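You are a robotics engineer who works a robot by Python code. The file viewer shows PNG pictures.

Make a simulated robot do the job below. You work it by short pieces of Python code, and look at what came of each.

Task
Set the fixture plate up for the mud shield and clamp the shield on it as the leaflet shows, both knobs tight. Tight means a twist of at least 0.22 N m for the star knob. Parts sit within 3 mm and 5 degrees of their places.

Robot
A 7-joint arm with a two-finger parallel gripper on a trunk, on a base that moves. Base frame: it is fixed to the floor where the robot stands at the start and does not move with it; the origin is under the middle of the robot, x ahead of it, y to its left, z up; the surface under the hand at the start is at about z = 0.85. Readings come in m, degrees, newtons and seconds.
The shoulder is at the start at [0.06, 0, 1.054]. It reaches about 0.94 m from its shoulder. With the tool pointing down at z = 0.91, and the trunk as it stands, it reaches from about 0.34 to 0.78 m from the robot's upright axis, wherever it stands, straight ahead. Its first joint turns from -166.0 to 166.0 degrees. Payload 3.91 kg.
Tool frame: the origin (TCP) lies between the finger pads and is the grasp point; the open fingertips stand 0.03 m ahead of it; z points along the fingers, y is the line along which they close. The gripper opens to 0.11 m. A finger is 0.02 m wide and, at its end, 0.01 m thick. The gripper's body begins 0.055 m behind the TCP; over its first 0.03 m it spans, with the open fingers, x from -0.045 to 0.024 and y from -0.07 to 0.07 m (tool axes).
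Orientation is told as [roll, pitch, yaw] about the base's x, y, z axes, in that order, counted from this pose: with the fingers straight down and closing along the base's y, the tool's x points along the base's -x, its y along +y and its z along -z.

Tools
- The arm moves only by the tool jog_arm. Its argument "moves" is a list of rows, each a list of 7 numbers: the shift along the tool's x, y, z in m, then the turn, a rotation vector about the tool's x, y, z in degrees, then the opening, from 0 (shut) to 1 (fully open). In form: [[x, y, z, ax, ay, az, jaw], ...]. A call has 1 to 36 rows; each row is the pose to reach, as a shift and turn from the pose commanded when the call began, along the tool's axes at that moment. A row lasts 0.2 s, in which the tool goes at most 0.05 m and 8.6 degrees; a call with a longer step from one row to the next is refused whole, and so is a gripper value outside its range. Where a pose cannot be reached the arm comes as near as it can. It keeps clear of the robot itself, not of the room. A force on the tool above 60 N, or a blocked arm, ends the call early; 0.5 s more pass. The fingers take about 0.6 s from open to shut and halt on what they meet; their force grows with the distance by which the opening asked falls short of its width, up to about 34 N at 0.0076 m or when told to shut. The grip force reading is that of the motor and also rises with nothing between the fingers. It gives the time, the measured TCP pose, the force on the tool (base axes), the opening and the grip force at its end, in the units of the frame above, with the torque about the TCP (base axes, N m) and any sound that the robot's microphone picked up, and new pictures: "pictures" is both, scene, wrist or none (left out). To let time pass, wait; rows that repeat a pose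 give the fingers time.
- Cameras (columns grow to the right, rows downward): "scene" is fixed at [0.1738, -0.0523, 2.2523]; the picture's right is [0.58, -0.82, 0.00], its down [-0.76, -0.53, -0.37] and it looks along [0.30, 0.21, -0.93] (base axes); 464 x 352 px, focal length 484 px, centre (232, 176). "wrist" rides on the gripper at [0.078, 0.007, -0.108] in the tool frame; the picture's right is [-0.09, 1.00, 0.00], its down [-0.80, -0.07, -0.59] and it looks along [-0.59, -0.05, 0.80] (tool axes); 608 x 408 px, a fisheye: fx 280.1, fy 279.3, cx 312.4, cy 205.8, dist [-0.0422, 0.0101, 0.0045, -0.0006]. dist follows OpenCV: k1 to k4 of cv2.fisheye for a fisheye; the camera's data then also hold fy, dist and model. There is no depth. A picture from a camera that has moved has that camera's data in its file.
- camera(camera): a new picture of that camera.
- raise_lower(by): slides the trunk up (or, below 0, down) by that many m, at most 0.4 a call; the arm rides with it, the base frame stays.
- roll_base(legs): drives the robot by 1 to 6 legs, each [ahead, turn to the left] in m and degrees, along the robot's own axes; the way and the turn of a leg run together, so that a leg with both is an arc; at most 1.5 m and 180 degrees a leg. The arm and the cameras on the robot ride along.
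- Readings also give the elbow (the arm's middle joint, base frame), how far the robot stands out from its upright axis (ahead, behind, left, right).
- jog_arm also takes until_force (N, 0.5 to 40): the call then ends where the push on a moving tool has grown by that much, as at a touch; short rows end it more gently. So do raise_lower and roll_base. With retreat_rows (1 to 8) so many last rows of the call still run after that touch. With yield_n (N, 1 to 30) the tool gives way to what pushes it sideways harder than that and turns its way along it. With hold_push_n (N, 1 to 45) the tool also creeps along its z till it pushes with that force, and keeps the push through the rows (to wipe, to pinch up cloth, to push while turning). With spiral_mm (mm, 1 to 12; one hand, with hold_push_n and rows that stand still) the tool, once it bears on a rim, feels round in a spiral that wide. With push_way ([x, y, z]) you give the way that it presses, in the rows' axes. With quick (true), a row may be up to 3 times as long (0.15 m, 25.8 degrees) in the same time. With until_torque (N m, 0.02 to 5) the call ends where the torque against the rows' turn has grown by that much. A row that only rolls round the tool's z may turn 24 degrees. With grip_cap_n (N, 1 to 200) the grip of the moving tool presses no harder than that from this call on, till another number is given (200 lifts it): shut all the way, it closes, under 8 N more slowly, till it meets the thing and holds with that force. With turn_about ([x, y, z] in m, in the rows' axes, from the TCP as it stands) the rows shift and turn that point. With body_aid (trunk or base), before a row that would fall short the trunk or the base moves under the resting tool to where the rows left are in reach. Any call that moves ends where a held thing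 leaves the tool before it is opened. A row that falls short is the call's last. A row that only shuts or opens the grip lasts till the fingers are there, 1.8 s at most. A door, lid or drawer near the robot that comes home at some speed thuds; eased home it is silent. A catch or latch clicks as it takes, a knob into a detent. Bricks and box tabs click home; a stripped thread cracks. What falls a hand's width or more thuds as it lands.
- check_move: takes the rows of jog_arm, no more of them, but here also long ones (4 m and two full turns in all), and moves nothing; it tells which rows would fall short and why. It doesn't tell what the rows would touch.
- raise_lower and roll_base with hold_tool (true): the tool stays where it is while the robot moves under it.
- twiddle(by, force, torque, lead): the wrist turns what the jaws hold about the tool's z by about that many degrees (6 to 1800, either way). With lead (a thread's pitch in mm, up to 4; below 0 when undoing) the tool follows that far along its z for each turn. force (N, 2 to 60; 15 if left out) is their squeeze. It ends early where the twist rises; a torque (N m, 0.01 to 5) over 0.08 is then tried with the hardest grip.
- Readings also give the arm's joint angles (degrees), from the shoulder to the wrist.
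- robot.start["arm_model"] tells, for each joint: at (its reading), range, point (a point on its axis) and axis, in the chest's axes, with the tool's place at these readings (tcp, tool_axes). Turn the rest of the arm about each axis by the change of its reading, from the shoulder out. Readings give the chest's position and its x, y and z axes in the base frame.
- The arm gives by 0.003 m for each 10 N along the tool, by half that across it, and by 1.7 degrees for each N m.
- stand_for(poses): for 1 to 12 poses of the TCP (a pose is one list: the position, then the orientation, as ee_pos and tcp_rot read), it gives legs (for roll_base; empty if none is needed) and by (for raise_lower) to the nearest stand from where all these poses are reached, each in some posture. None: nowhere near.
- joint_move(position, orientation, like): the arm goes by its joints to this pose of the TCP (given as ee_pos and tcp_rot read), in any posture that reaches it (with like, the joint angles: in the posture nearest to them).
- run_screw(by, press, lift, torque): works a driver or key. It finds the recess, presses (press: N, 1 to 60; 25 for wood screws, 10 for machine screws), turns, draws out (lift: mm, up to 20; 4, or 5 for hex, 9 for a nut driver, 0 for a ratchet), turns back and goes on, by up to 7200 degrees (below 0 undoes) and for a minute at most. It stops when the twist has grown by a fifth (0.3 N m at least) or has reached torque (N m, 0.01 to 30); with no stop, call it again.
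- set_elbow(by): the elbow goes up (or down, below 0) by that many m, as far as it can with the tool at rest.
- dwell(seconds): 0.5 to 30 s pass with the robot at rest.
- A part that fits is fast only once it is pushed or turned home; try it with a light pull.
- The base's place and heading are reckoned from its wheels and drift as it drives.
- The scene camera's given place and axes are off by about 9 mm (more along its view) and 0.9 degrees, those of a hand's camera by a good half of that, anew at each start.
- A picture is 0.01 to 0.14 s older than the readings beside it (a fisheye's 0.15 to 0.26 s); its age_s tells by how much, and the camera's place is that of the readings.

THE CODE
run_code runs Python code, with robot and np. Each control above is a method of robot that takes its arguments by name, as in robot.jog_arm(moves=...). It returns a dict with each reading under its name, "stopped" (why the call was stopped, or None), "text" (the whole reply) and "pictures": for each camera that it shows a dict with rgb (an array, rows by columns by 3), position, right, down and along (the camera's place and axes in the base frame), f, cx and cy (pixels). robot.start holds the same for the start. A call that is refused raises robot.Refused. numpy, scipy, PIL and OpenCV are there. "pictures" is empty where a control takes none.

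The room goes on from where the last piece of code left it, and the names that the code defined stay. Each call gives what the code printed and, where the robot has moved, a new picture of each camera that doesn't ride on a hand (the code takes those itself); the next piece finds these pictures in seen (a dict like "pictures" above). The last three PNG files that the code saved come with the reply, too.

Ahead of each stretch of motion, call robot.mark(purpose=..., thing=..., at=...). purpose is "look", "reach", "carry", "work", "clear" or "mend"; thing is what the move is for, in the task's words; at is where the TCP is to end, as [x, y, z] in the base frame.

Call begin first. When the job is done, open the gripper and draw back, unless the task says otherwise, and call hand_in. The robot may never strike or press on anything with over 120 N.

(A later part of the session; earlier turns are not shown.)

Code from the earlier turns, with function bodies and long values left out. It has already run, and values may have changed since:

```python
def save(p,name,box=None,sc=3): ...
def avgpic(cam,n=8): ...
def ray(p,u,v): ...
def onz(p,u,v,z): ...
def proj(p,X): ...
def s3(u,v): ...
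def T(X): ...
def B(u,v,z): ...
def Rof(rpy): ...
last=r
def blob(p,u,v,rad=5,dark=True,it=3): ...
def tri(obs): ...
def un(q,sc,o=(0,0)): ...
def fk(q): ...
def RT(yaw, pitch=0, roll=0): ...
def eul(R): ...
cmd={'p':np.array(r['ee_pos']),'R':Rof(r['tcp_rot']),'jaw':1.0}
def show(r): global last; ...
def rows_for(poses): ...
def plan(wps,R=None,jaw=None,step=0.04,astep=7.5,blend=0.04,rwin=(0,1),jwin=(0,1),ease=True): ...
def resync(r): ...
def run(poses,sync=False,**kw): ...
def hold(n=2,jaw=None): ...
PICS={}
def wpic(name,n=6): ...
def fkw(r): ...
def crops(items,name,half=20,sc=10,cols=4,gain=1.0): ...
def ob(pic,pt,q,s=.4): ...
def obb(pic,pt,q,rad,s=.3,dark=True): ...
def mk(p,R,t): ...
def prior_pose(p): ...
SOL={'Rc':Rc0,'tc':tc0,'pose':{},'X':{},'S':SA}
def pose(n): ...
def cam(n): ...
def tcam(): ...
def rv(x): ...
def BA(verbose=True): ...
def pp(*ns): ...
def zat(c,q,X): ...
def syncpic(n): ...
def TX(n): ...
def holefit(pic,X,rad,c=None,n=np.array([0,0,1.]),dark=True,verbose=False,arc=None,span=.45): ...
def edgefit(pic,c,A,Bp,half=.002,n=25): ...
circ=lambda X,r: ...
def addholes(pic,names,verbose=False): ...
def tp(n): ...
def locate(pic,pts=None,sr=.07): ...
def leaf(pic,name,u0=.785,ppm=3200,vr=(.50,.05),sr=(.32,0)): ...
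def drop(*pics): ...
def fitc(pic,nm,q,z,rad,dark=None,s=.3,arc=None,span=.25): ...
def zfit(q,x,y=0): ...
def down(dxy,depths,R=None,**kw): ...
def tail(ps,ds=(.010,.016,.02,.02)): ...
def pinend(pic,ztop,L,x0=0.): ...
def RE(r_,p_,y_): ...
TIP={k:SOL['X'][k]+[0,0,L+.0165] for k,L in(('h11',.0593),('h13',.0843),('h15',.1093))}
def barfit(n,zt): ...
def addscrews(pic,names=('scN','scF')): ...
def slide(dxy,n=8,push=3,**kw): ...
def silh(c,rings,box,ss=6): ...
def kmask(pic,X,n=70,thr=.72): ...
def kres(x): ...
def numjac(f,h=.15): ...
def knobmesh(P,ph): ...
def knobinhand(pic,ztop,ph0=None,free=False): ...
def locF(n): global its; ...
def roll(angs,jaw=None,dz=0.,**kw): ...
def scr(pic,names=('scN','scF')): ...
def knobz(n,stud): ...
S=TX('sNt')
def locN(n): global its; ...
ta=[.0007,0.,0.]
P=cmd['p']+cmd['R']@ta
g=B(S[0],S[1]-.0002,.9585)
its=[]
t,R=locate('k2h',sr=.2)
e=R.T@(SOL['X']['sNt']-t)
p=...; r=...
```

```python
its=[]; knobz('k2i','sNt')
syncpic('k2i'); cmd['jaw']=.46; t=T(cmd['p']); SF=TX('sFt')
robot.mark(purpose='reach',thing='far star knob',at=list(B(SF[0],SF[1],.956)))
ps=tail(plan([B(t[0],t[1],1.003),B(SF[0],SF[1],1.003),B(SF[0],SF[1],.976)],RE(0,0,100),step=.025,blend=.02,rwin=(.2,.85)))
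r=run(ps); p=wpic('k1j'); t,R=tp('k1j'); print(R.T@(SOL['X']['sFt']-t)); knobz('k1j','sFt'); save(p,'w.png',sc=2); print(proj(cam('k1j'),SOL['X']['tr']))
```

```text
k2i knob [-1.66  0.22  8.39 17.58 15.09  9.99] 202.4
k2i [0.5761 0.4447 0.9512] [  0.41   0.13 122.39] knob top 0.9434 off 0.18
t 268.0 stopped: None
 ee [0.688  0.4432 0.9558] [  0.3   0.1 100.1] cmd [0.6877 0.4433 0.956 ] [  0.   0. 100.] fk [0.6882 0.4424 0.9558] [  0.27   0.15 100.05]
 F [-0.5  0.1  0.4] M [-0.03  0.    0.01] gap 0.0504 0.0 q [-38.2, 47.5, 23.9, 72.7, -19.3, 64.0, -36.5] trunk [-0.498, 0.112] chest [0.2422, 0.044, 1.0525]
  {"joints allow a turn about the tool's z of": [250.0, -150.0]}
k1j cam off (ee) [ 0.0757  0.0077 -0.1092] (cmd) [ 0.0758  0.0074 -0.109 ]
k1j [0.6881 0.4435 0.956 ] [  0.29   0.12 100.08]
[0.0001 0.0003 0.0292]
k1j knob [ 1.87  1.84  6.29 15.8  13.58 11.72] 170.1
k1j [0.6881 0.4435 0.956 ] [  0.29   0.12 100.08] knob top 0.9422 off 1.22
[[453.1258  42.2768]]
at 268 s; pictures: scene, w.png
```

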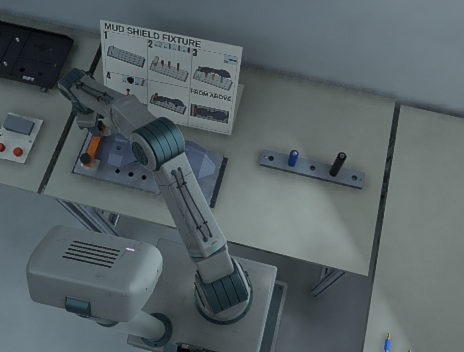

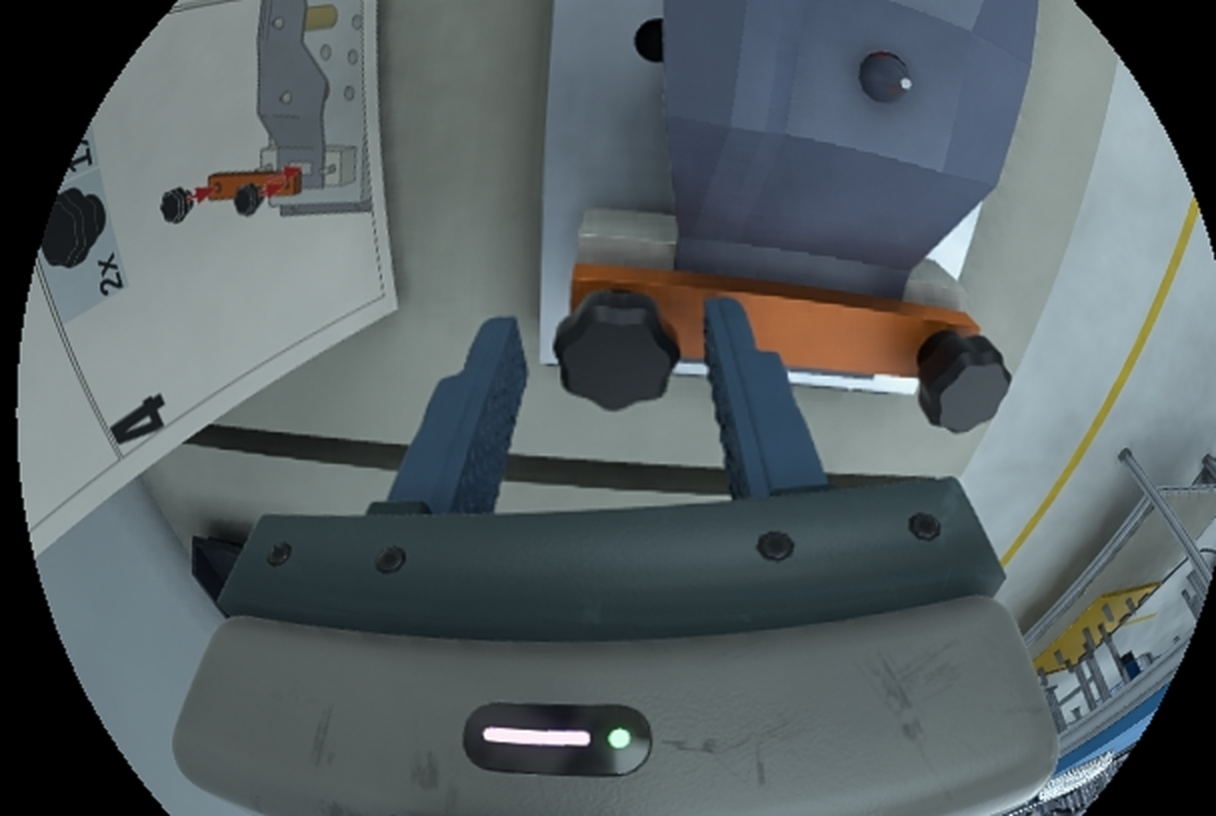

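```python
def locF2(n):
    p=PICS[n]; c=cam(n); q,X,rad=holefit(n,SOL['X']['h21'],.008,arc=(180-21-80,180-21+80)); print(rad); ob(n,'h21',q,.4); ob(n,'tr',blob(p,*proj(c,SOL['X']['tr'])[0],4.5,dark=False),.6)
    t,R=locate(n); e=R.T@(SOL['X']['sFt']+[0,0,.01]-t); print('stud in tool',e); return e
e=locF2('k1j'); knobz('k1j','sFt')
robot.mark(purpose='work',thing='far star knob',at=list(B(SF[0],SF[1],.955)))
g=cmd['p']+cmd['R']@[e[0],(e[1]+.0016)/2,0]
r=run([(g,cmd['R'],.40)]*2); p=wpic('k1k'); e=locF2('k1k'); knobz('k1k','sFt')
if np.abs(e[:2]).max()<.0012:
    r=robot.twiddle(by=720,force=15,torque=.35,lead=1.25); show(r); print(r['text'][-200:])
    p=wpic('k1l'); save(p,'w.png',sc=2); knobz('k1l','sFt')
```

```text
0.008334048589650039
locate k1j 2 cost 13.7 shift mm [1.4 0.1 2.7] [-0.3 -0.5 -0.1]
k1j [0.6895 0.4436 0.9587] [  0.27   0.16 100.07]
stud in tool [-0.0001  0.0017  0.0219]
k1j knob [ 1.87  1.84  6.29 15.8  13.58 11.72] 170.1
k1j [0.6895 0.4436 0.9587] [  0.27   0.16 100.07] knob top 0.9449 off 0.19
t 268.5 stopped: None
 ee [0.6863 0.4426 0.9571] [  0.3   0.2 100.1] cmd [0.686  0.4431 0.956 ] [  0.   0. 100.] fk [0.6871 0.4427 0.9575] [  0.16   0.12 100.08]
 F [-0.1 -0.2 -0.5] M [-0.02 -0.02  0.03] gap 0.0445 0.1 q [-38.3, 47.3, 23.9, 72.8, -19.3, 64.0, -36.4] trunk [-0.498, 0.112] chest [0.2422, 0.0438, 1.0526]
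  {"joints allow a turn about the tool's z of": [250.0, -150.0]}
k1k cam off (ee) [ 0.0762  0.0063 -0.1082] (cmd) [ 0.0768  0.0061 -0.1093]
0.008292182608784782
locate k1k 2 cost 5.8 shift mm [1.68 0.62 0.02] [-0.2 -0.3 -0.1]
k1k [0.6884 0.4437 0.9572] [  0.23   0.19 100.09]
stud in tool [0.0002 0.0007 0.0204]
k1k knob [ 1.05  0.41  6.09 16.43 14.33 12.21] 88.3
k1k [0.6884 0.4437 0.9572] [  0.23   0.19 100.09] knob top 0.9453 off 0.46
t 279.4 stopped: the twist at the wrist rose to the torque asked for
 ee [0.6896 0.4432 0.9555] [ -0.1   0.3 -69.9] cmd [0.686  0.4431 0.956 ] [  0.   0. 100.] fk [0.6887 0.4425 0.9565] [ -0.     0.25 -69.88]
 F [-0.3 -0.2  0.5] M [-0.01  0.01 -0.02] gap 0.0511 0.2 q [-59.7, 45.9, -13.9, 73.0, 11.5, 62.3, 114.3] trunk [-0.498, 0.112] chest [0.2423, 0.044, 1.0526]
  {'mean force': [0.0, -0.47, 0.13], 'fingers rolled': 158.0, 'strokes': 3}
23, 0.044, 1.0526]
chest axes: [[0.9343, 0.3564, -0.0001], [-0.3564, 0.9343, -0.0003], [0.0, 0.0003, 1.0]]
fingers rolled: 158.0
strokes: 3
stopped: the twist at the wrist rose to the torque asked for
k1l cam off (ee) [ 0.0791  0.0055 -0.1091] (cmd) [ 0.0779  0.009  -0.1086]
k1l knob [ 1.12  0.42  8.82 16.54 14.67 11.94] 70.8
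k1l [0.689  0.4429 0.9559] [ -0.06   0.28 -69.89] knob top 0.9443 off 1.43
at 279 s; pictures: scene, w.png
```

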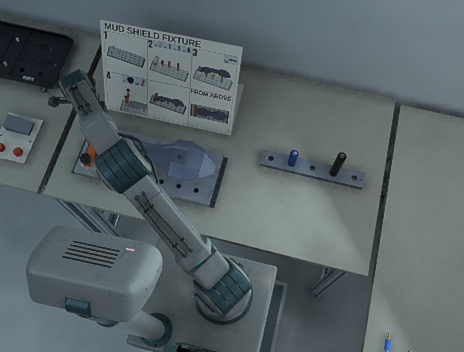

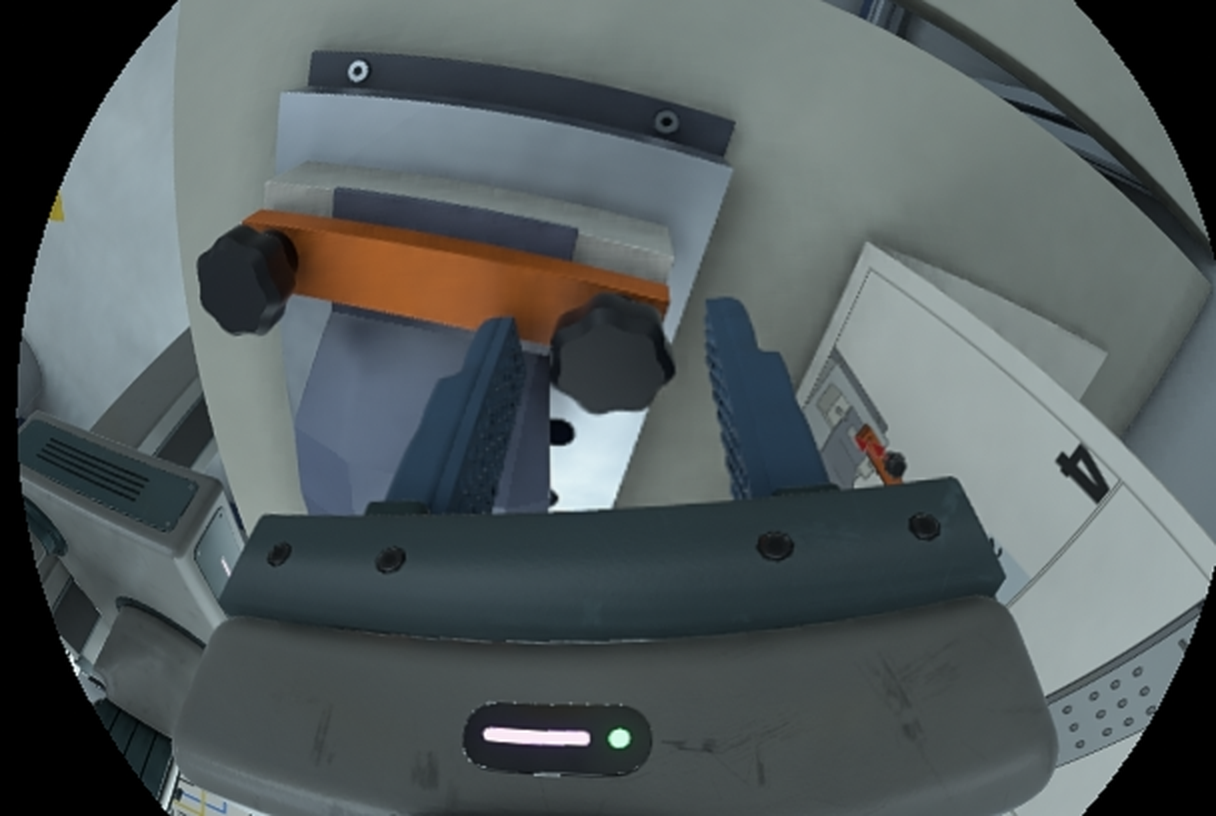

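```python
resync(last); cmd['jaw']=.46
r=run(hold(2,jaw=0.)); y0=r['tcp_rot'][2]; p=wpic('k1m'); x0,_=knobinhand('k1m',.0115)
r=robot.jog_arm(moves=[[0,0,0,0,0,float(a),0.] for a in np.arange(.5,6.1,.5)],until_torque=.32); resync(r); show(r); print('turned',y0-r['tcp_rot'][2])
p=wpic('k1n'); x1,_=knobinhand('k1n',.0115); crops([(PICS[n],(305,178)) for n in('k1m','k1n')],'b.png',half=42,sc=7,gain=1.5)
```

```text
t 280.5 stopped: None
 ee [0.6897 0.4426 0.9552] [ -0.2   0.1 -69.8] cmd [0.6896 0.4432 0.9555] [ -0.1   0.3 -69.9] fk [0.6886 0.4423 0.9564] [ -0.09   0.21 -69.88]
 F [-2.8 -1.7  0. ] M [ 0.2  -0.44  0.01] gap 0.0324 34.0 q [-59.7, 45.9, -13.9, 73.0, 11.5, 62.4, 114.3] trunk [-0.498, 0.112] chest [0.2423, 0.044, 1.0525]
  {'mean force': [-0.17, -0.89, 0.07], "joints allow a turn about the tool's z of": [80.0, -320.0]}
k1m cam off (ee) [ 0.0787  0.0055 -0.1093] (cmd) [ 0.0782  0.0054 -0.109 ]
k1m knob [ 0.67  0.35  8.91 16.64 14.85 12.06] 71.5
t 283.2 stopped: stopped in row 7: the torque grew by the amount asked; the commanded pose is now the measured one
 ee [0.6896 0.4427 0.9552] [  0.    0.1 -72.1] cmd [0.6896 0.4427 0.9552] [  0.    0.1 -72.1] fk [0.6873 0.4423 0.9555] [ -0.17   0.15 -72.14]
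 F [ 1.2 -0.   0.5] M [-0.21  0.45  0.02] gap 0.0324 34.1 q [-60.1, 46.0, -14.4, 73.1, 11.9, 62.4, 116.4] trunk [-0.498, 0.112] chest [0.2423, 0.0438, 1.0526]
  {"joints allow a turn about the tool's z of": [70.0, -330.0], 'stopped in row 7': 'the torque grew by the amount asked; the commanded pose is now the measured one'}
turned 2.3000000000000043
k1n cam off (ee) [ 0.08    0.0062 -0.1082] (cmd) [ 0.08    0.0062 -0.1082]
k1n knob [ 0.74  0.34  8.92 16.8  14.82 11.94] 87.2
at 283 s; pictures: scene, b.png
```

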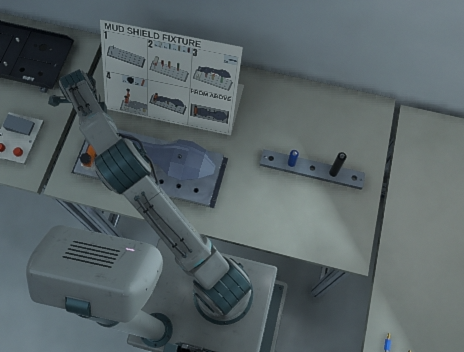

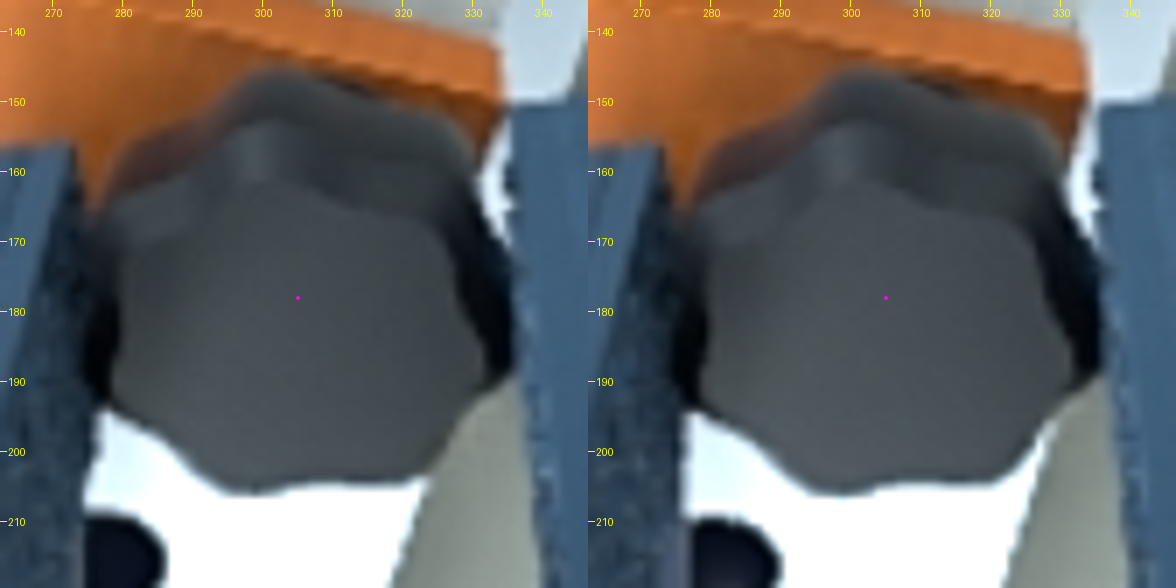

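```python
y0=last['tcp_rot'][2]
r=robot.jog_arm(moves=[[0,0,0,0,0,float(a),0.] for a in (.4,.8,1.2,1.6,2.,2.4)],until_torque=.45); resync(r); show(r); print('turned',y0-r['tcp_rot'][2]); print(r['text'][:260])
```

```text
t 285.4 stopped: None
 ee [0.6895 0.4427 0.9551] [  0.    0.  -73.6] cmd [0.6895 0.4427 0.9551] [  0.    0.  -73.6] fk [0.6881 0.4416 0.9554] [ -0.01   0.01 -73.58]
 F [ 1.5 -1.9 -0.1] M [ 0.15 -0.29  0.31] gap 0.0324 34.2 q [-60.3, 46.0, -14.8, 73.2, 12.0, 62.3, 117.7] trunk [-0.498, 0.112] chest [0.2423, 0.0438, 1.0526]
  {"joints allow a turn about the tool's z of": [70.0, -330.0]}
turned 1.5
time: 285.4
ee_pos: [0.4851, 0.6604, 0.9551]
tcp_rot: [0.0, 0.0, -52.6]
force: [2.1, -1.2, -0.1]
wrist_torque: [0.25, -0.22, 0.31]
finger_gap: 0.0324
finger_force: 34.2
joint angles: [-60.3, 46.0, -14.8, 73.2, 12.0, 62.3, 117.7]
elbow: [0.3524, 0.3574, 1.2918]
at 285 s; pictures: scene
```

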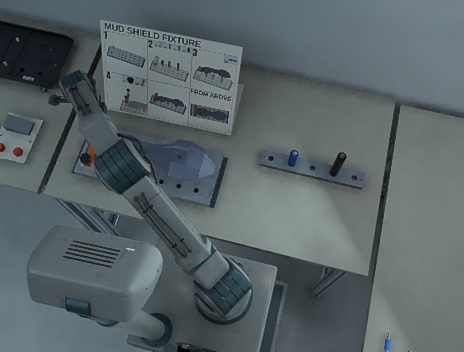

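```python
cmd['R']=cmd['R']@rv([0,0,np.radians(.8)]); t=T(cmd['p'])
robot.mark(purpose='reach',thing='near star knob',at=list(B(S[0],S[1],.955)))
ps=hold(1,jaw=.42); cmd['jaw']=.42
ps+=tail(plan([B(t[0],t[1],1.003),B(S[0]+.0008,S[1],1.003),B(S[0]+.0008,S[1],.975)],RE(0,0,-62),step=.025,blend=.02,rwin=(.2,.85)))
r=run(ps); p=wpic('k2j'); its=[]; scr('k2j'); addholes('k2j',['h01']); t,R=locate('k2j',sr=.2); e=R.T@(SOL['X']['sNt']+[0,0,.01]-t); print('stud in tool',e); knobz('k2j','sNt'); save(p,'w.png',sc=2)
```

```text
t 288.6 stopped: None
 ee [0.575  0.4448 0.9551] [ -0.    0.2 -62.1] cmd [0.5764 0.4441 0.955 ] [  0.   0. -62.] fk [0.5748 0.4442 0.9553] [  0.14   0.18 -62.04]
 F [ 0.6  0.1 -0.5] M [ 0.    0.   -0.02] gap 0.046 0.0 q [-69.2, 36.8, -11.9, 89.9, 8.9, 54.0, 116.3] trunk [-0.498, 0.112] chest [0.2422, 0.044, 1.0526]
  {"joints allow a turn about the tool's z of": [90.0, -340.0]}
k2j cam off (ee) [ 0.0797  0.0064 -0.1089] (cmd) [ 0.081   0.0055 -0.109 ]
locate k2j 3 cost 1.8 shift mm [-0.52 -0.32  0.78] [-0.3 -0.   0.2]
k2j [0.5741 0.4443 0.9561] [  0.02   0.15 -62.04]
stud in tool [-0.0009  0.0012  0.0193]
k2j knob [-0.17  1.52  2.44 16.39 14.57 12.59] 68.0
k2j [0.5741 0.4443 0.9561] [  0.02   0.15 -62.04] knob top 0.9442 off 0.19
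at 289 s; pictures: scene, w.png
```

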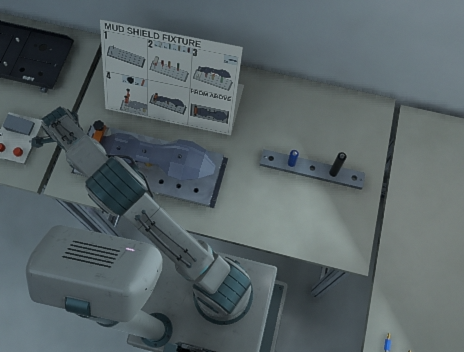

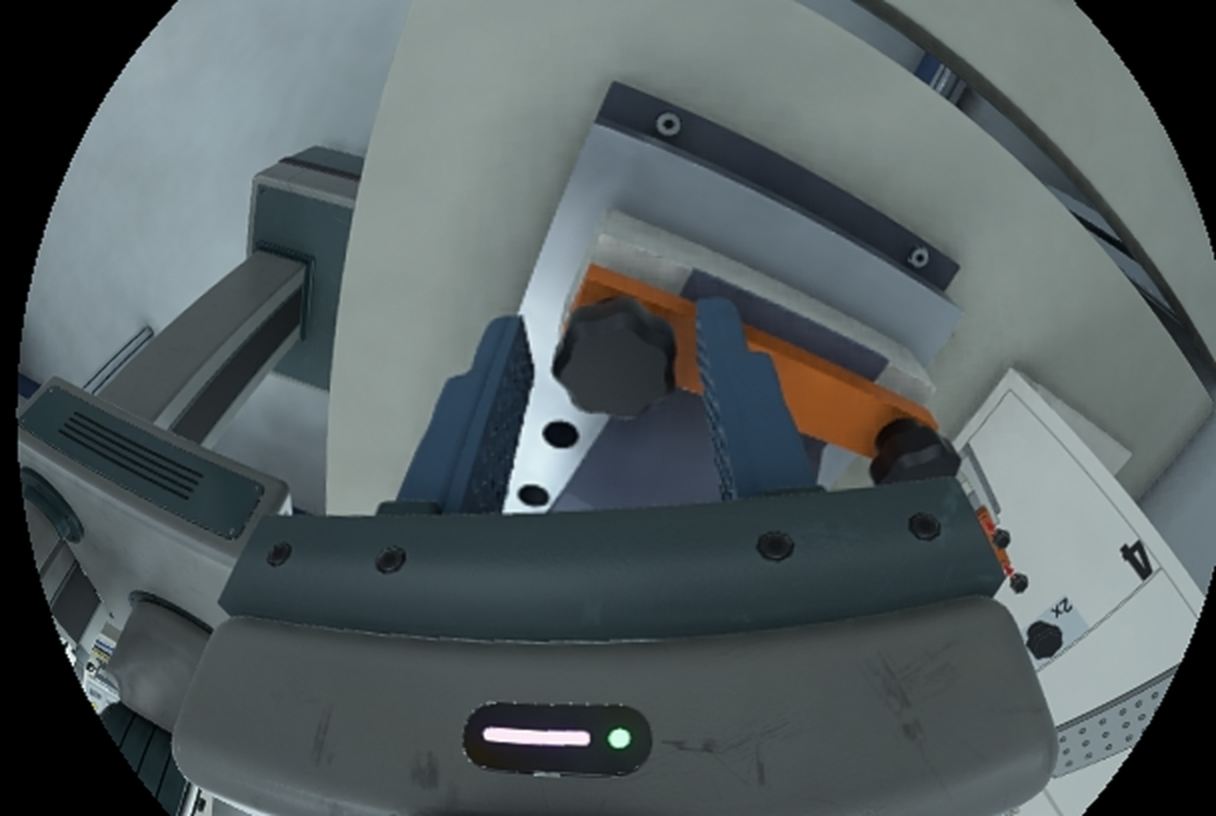

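```python
robot.mark(purpose='work',thing='near star knob',at=list(B(S[0],S[1],.955)))
g=cmd['p']+cmd['R']@[-.0005,.0012,0]
r=run([(g,cmd['R'],.40),(g,cmd['R'],.40),(g,cmd['R'],0.)]); y0=r['tcp_rot'][2]
r=robot.jog_arm(moves=[[0,0,0,0,0,float(a),0.] for a in np.arange(.5,4.1,.5)],until_torque=.45); resync(r); show(r); print('turned',y0-r['tcp_rot'][2])
```

```text
t 289.8 stopped: None
 ee [0.5754 0.4438 0.9556] [ -0.1   0.1 -62. ] cmd [0.5777 0.4442 0.955 ] [  0.   0. -62.] fk [0.5761 0.4434 0.9555] [ -0.06   0.17 -62.17]
 F [ 1.2 -1.1  1.4] M [-0.22  0.5   0.04] gap 0.0322 33.5 q [-69.0, 36.9, -11.9, 89.7, 9.0, 54.3, 116.2] trunk [-0.498, 0.112] chest [0.2422, 0.0438, 1.0526]
  {'mean force': [-0.27, -0.71, 0.48], "joints allow a turn about the tool's z of": [90.0, -330.0]}
t 291.8 stopped: stopped in row 5: the torque grew by the amount asked; the commanded pose is now the measured one
 ee [0.5757 0.4438 0.9555] [ -0.3  -0.1 -63. ] cmd [0.5757 0.4438 0.9555] [ -0.3  -0.1 -63. ] fk [0.5763 0.4439 0.9559] [ -0.31   0.07 -63.1 ]
 F [-2.5 -2.1  0.4] M [ 0.28 -0.45 -0.02] gap 0.0322 33.8 q [-69.1, 37.1, -12.1, 89.3, 9.2, 54.8, 117.0] trunk [-0.498, 0.112] chest [0.2422, 0.0437, 1.0525]
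  {"joints allow a turn about the tool's z of": [90.0, -340.0], 'stopped in row 5': 'the torque grew by the amount asked; the commanded pose is now the measured one'}
turned 1.0
at 292 s; pictures: scene
```

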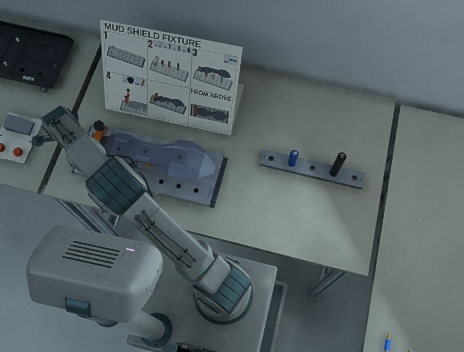

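```python
t=T(cmd['p']); robot.mark(purpose='clear',thing='near star knob',at=list(B(.56,.36,1.14)))
ps=hold(1,jaw=.45); cmd['jaw']=.45
ps+=plan([B(t[0],t[1],1.04),B(.56,.36,1.14)],RE(0,0,-25),jaw=1.,step=.035,blend=.04,rwin=(.25,1),jwin=(.25,1))
r=run(ps+[ps[-1]]); p=wpic('end'); save(p,'w.png',(40,0,560,270),3)
SE=avgpic('scene',6); save(SE,'s.png',sc=3)
addholes('end',['h01','h03','h04','h05','h06']); its=[]; scr('end',['scN']); locate('end'); c=cam('end')
its=[(p,proj(c,X)[0],np.r_[proj(c,X),proj(c,circ(X-[0,0,.014],.0065))[::3]]) for X in TIP.values()]+[(p,proj(c,SOL['X'][k])[0],proj(c,np.r_[circ(SOL['X'][k]+[0,0,.0172],.013),circ(SOL['X'][k]-[0,0,.0088],.010)])) for k in('sNt','sFt')]
crops(its,'a.png',half=22,sc=7,cols=5,gain=1.5)
```

```text
t 294.9 stopped: None
 ee [0.563  0.3613 1.1407] [ -0.    0.4 -24.9] cmd [0.56 0.36 1.14] [  0.   0. -25.] fk [0.5624 0.3609 1.1403] [  0.08   0.38 -24.75]
 F [-0.2  0.7  0.3] M [-0.01 -0.02  0.  ] gap 0.1101 0.0 q [-62.8, 15.4, -6.8, 91.3, 2.3, 73.4, 80.2] trunk [-0.498, 0.112] chest [0.2422, 0.0439, 1.0526]
  {"joints allow a turn about the tool's z of": [100.0, -260.0]}
end cam off (ee) [ 0.0792  0.0081 -0.1085] (cmd) [ 0.077   0.0105 -0.1093]
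h06 [-1.77 -0.03  0.  ] 7.05 skipped
locate end 5 cost 1.5 shift mm [ 0.57 -0.24  0.13] [-0.  -0.2  0.5]
end [0.5633 0.3609 1.1408] [  0.03   0.38 -24.8 ]
at 295 s; pictures: scene, w.png, s.png, a.png
```

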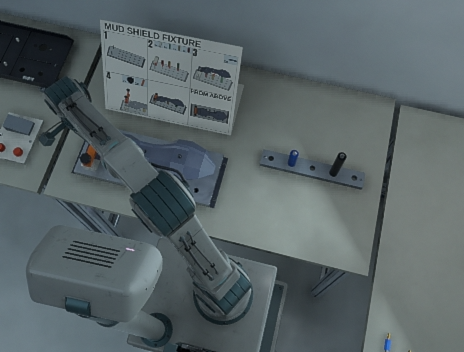

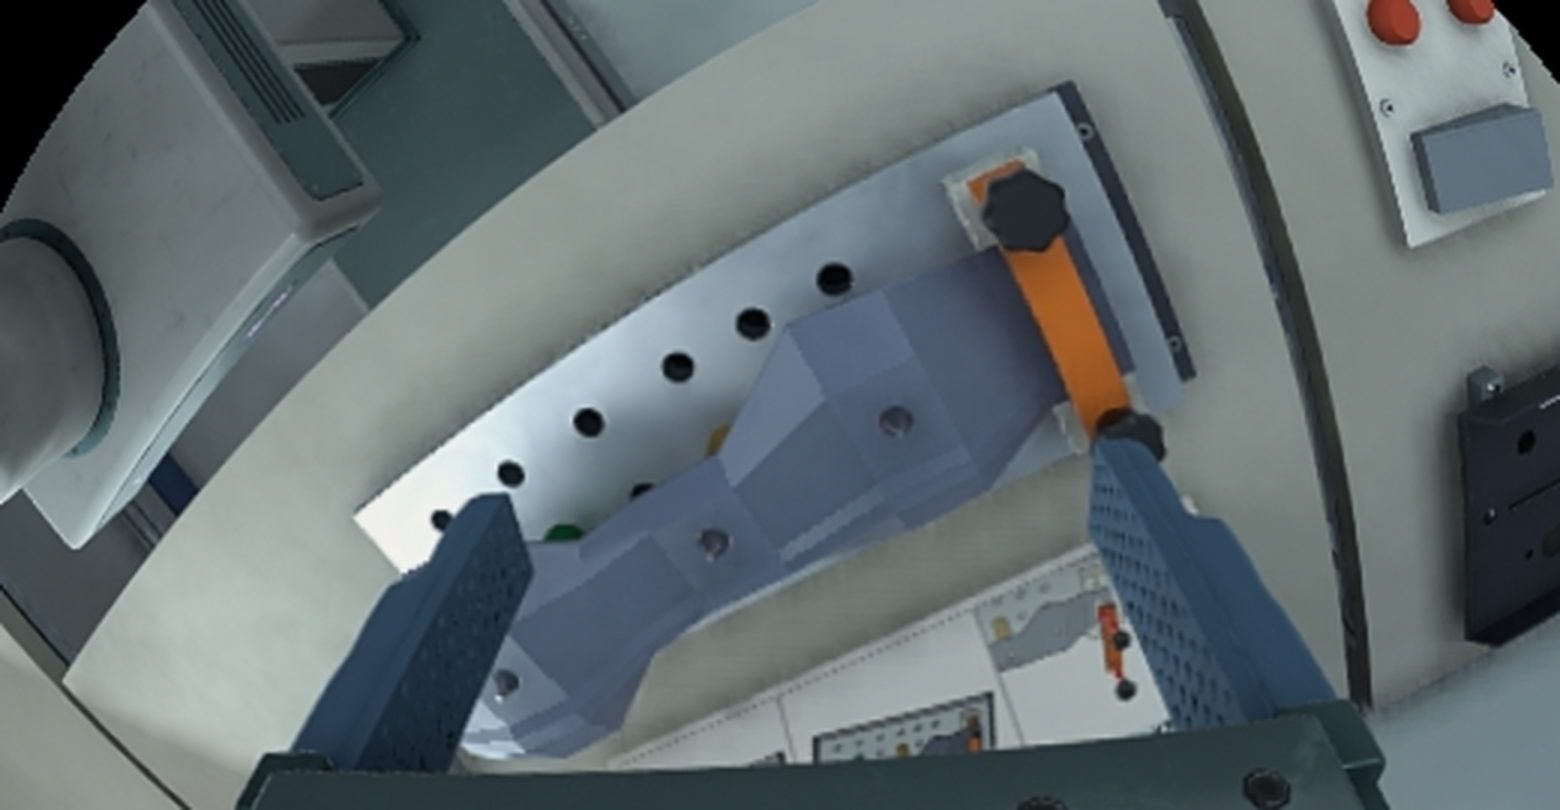

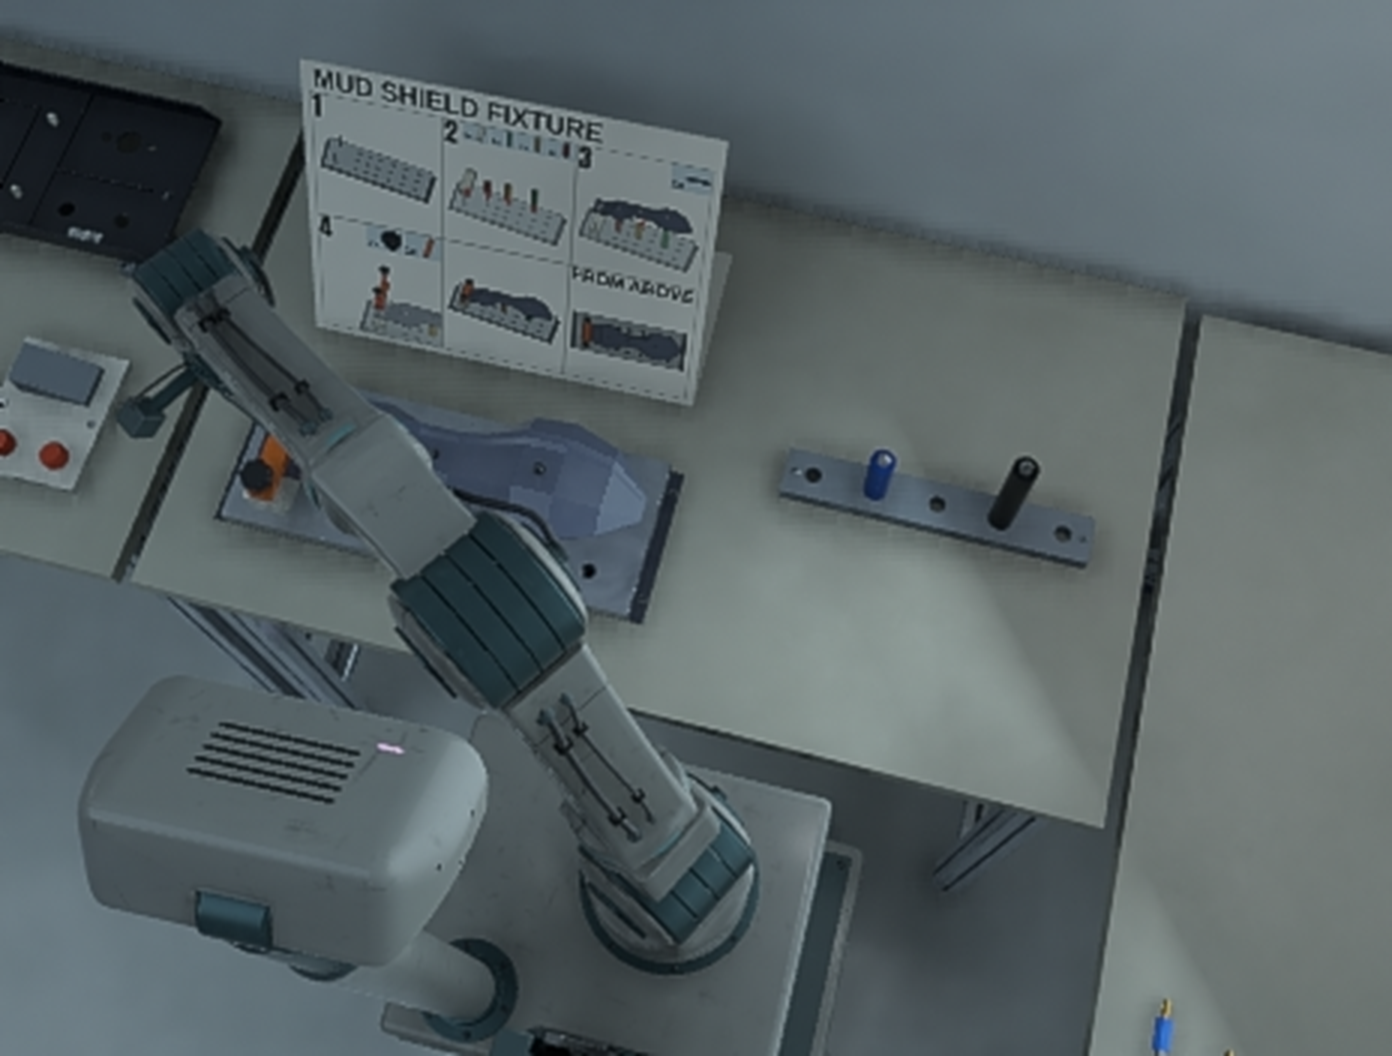

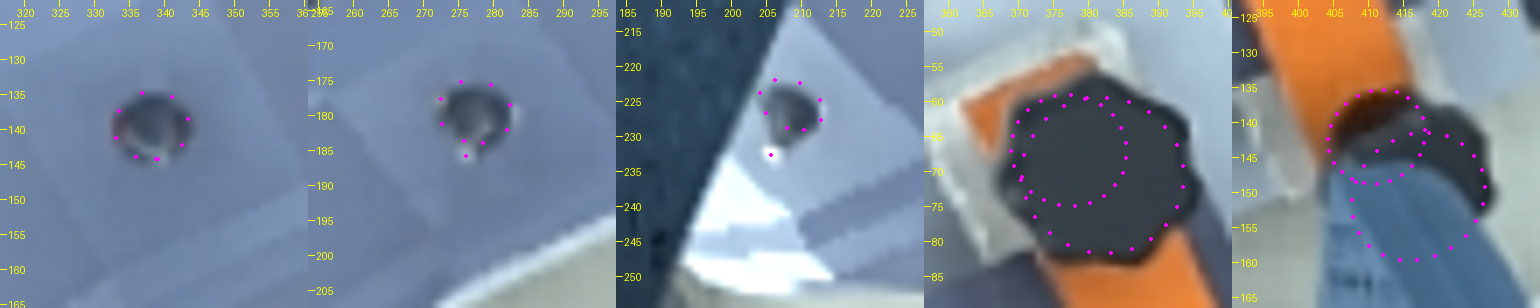

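Request:
hand_in()

```text
Handed in.
```

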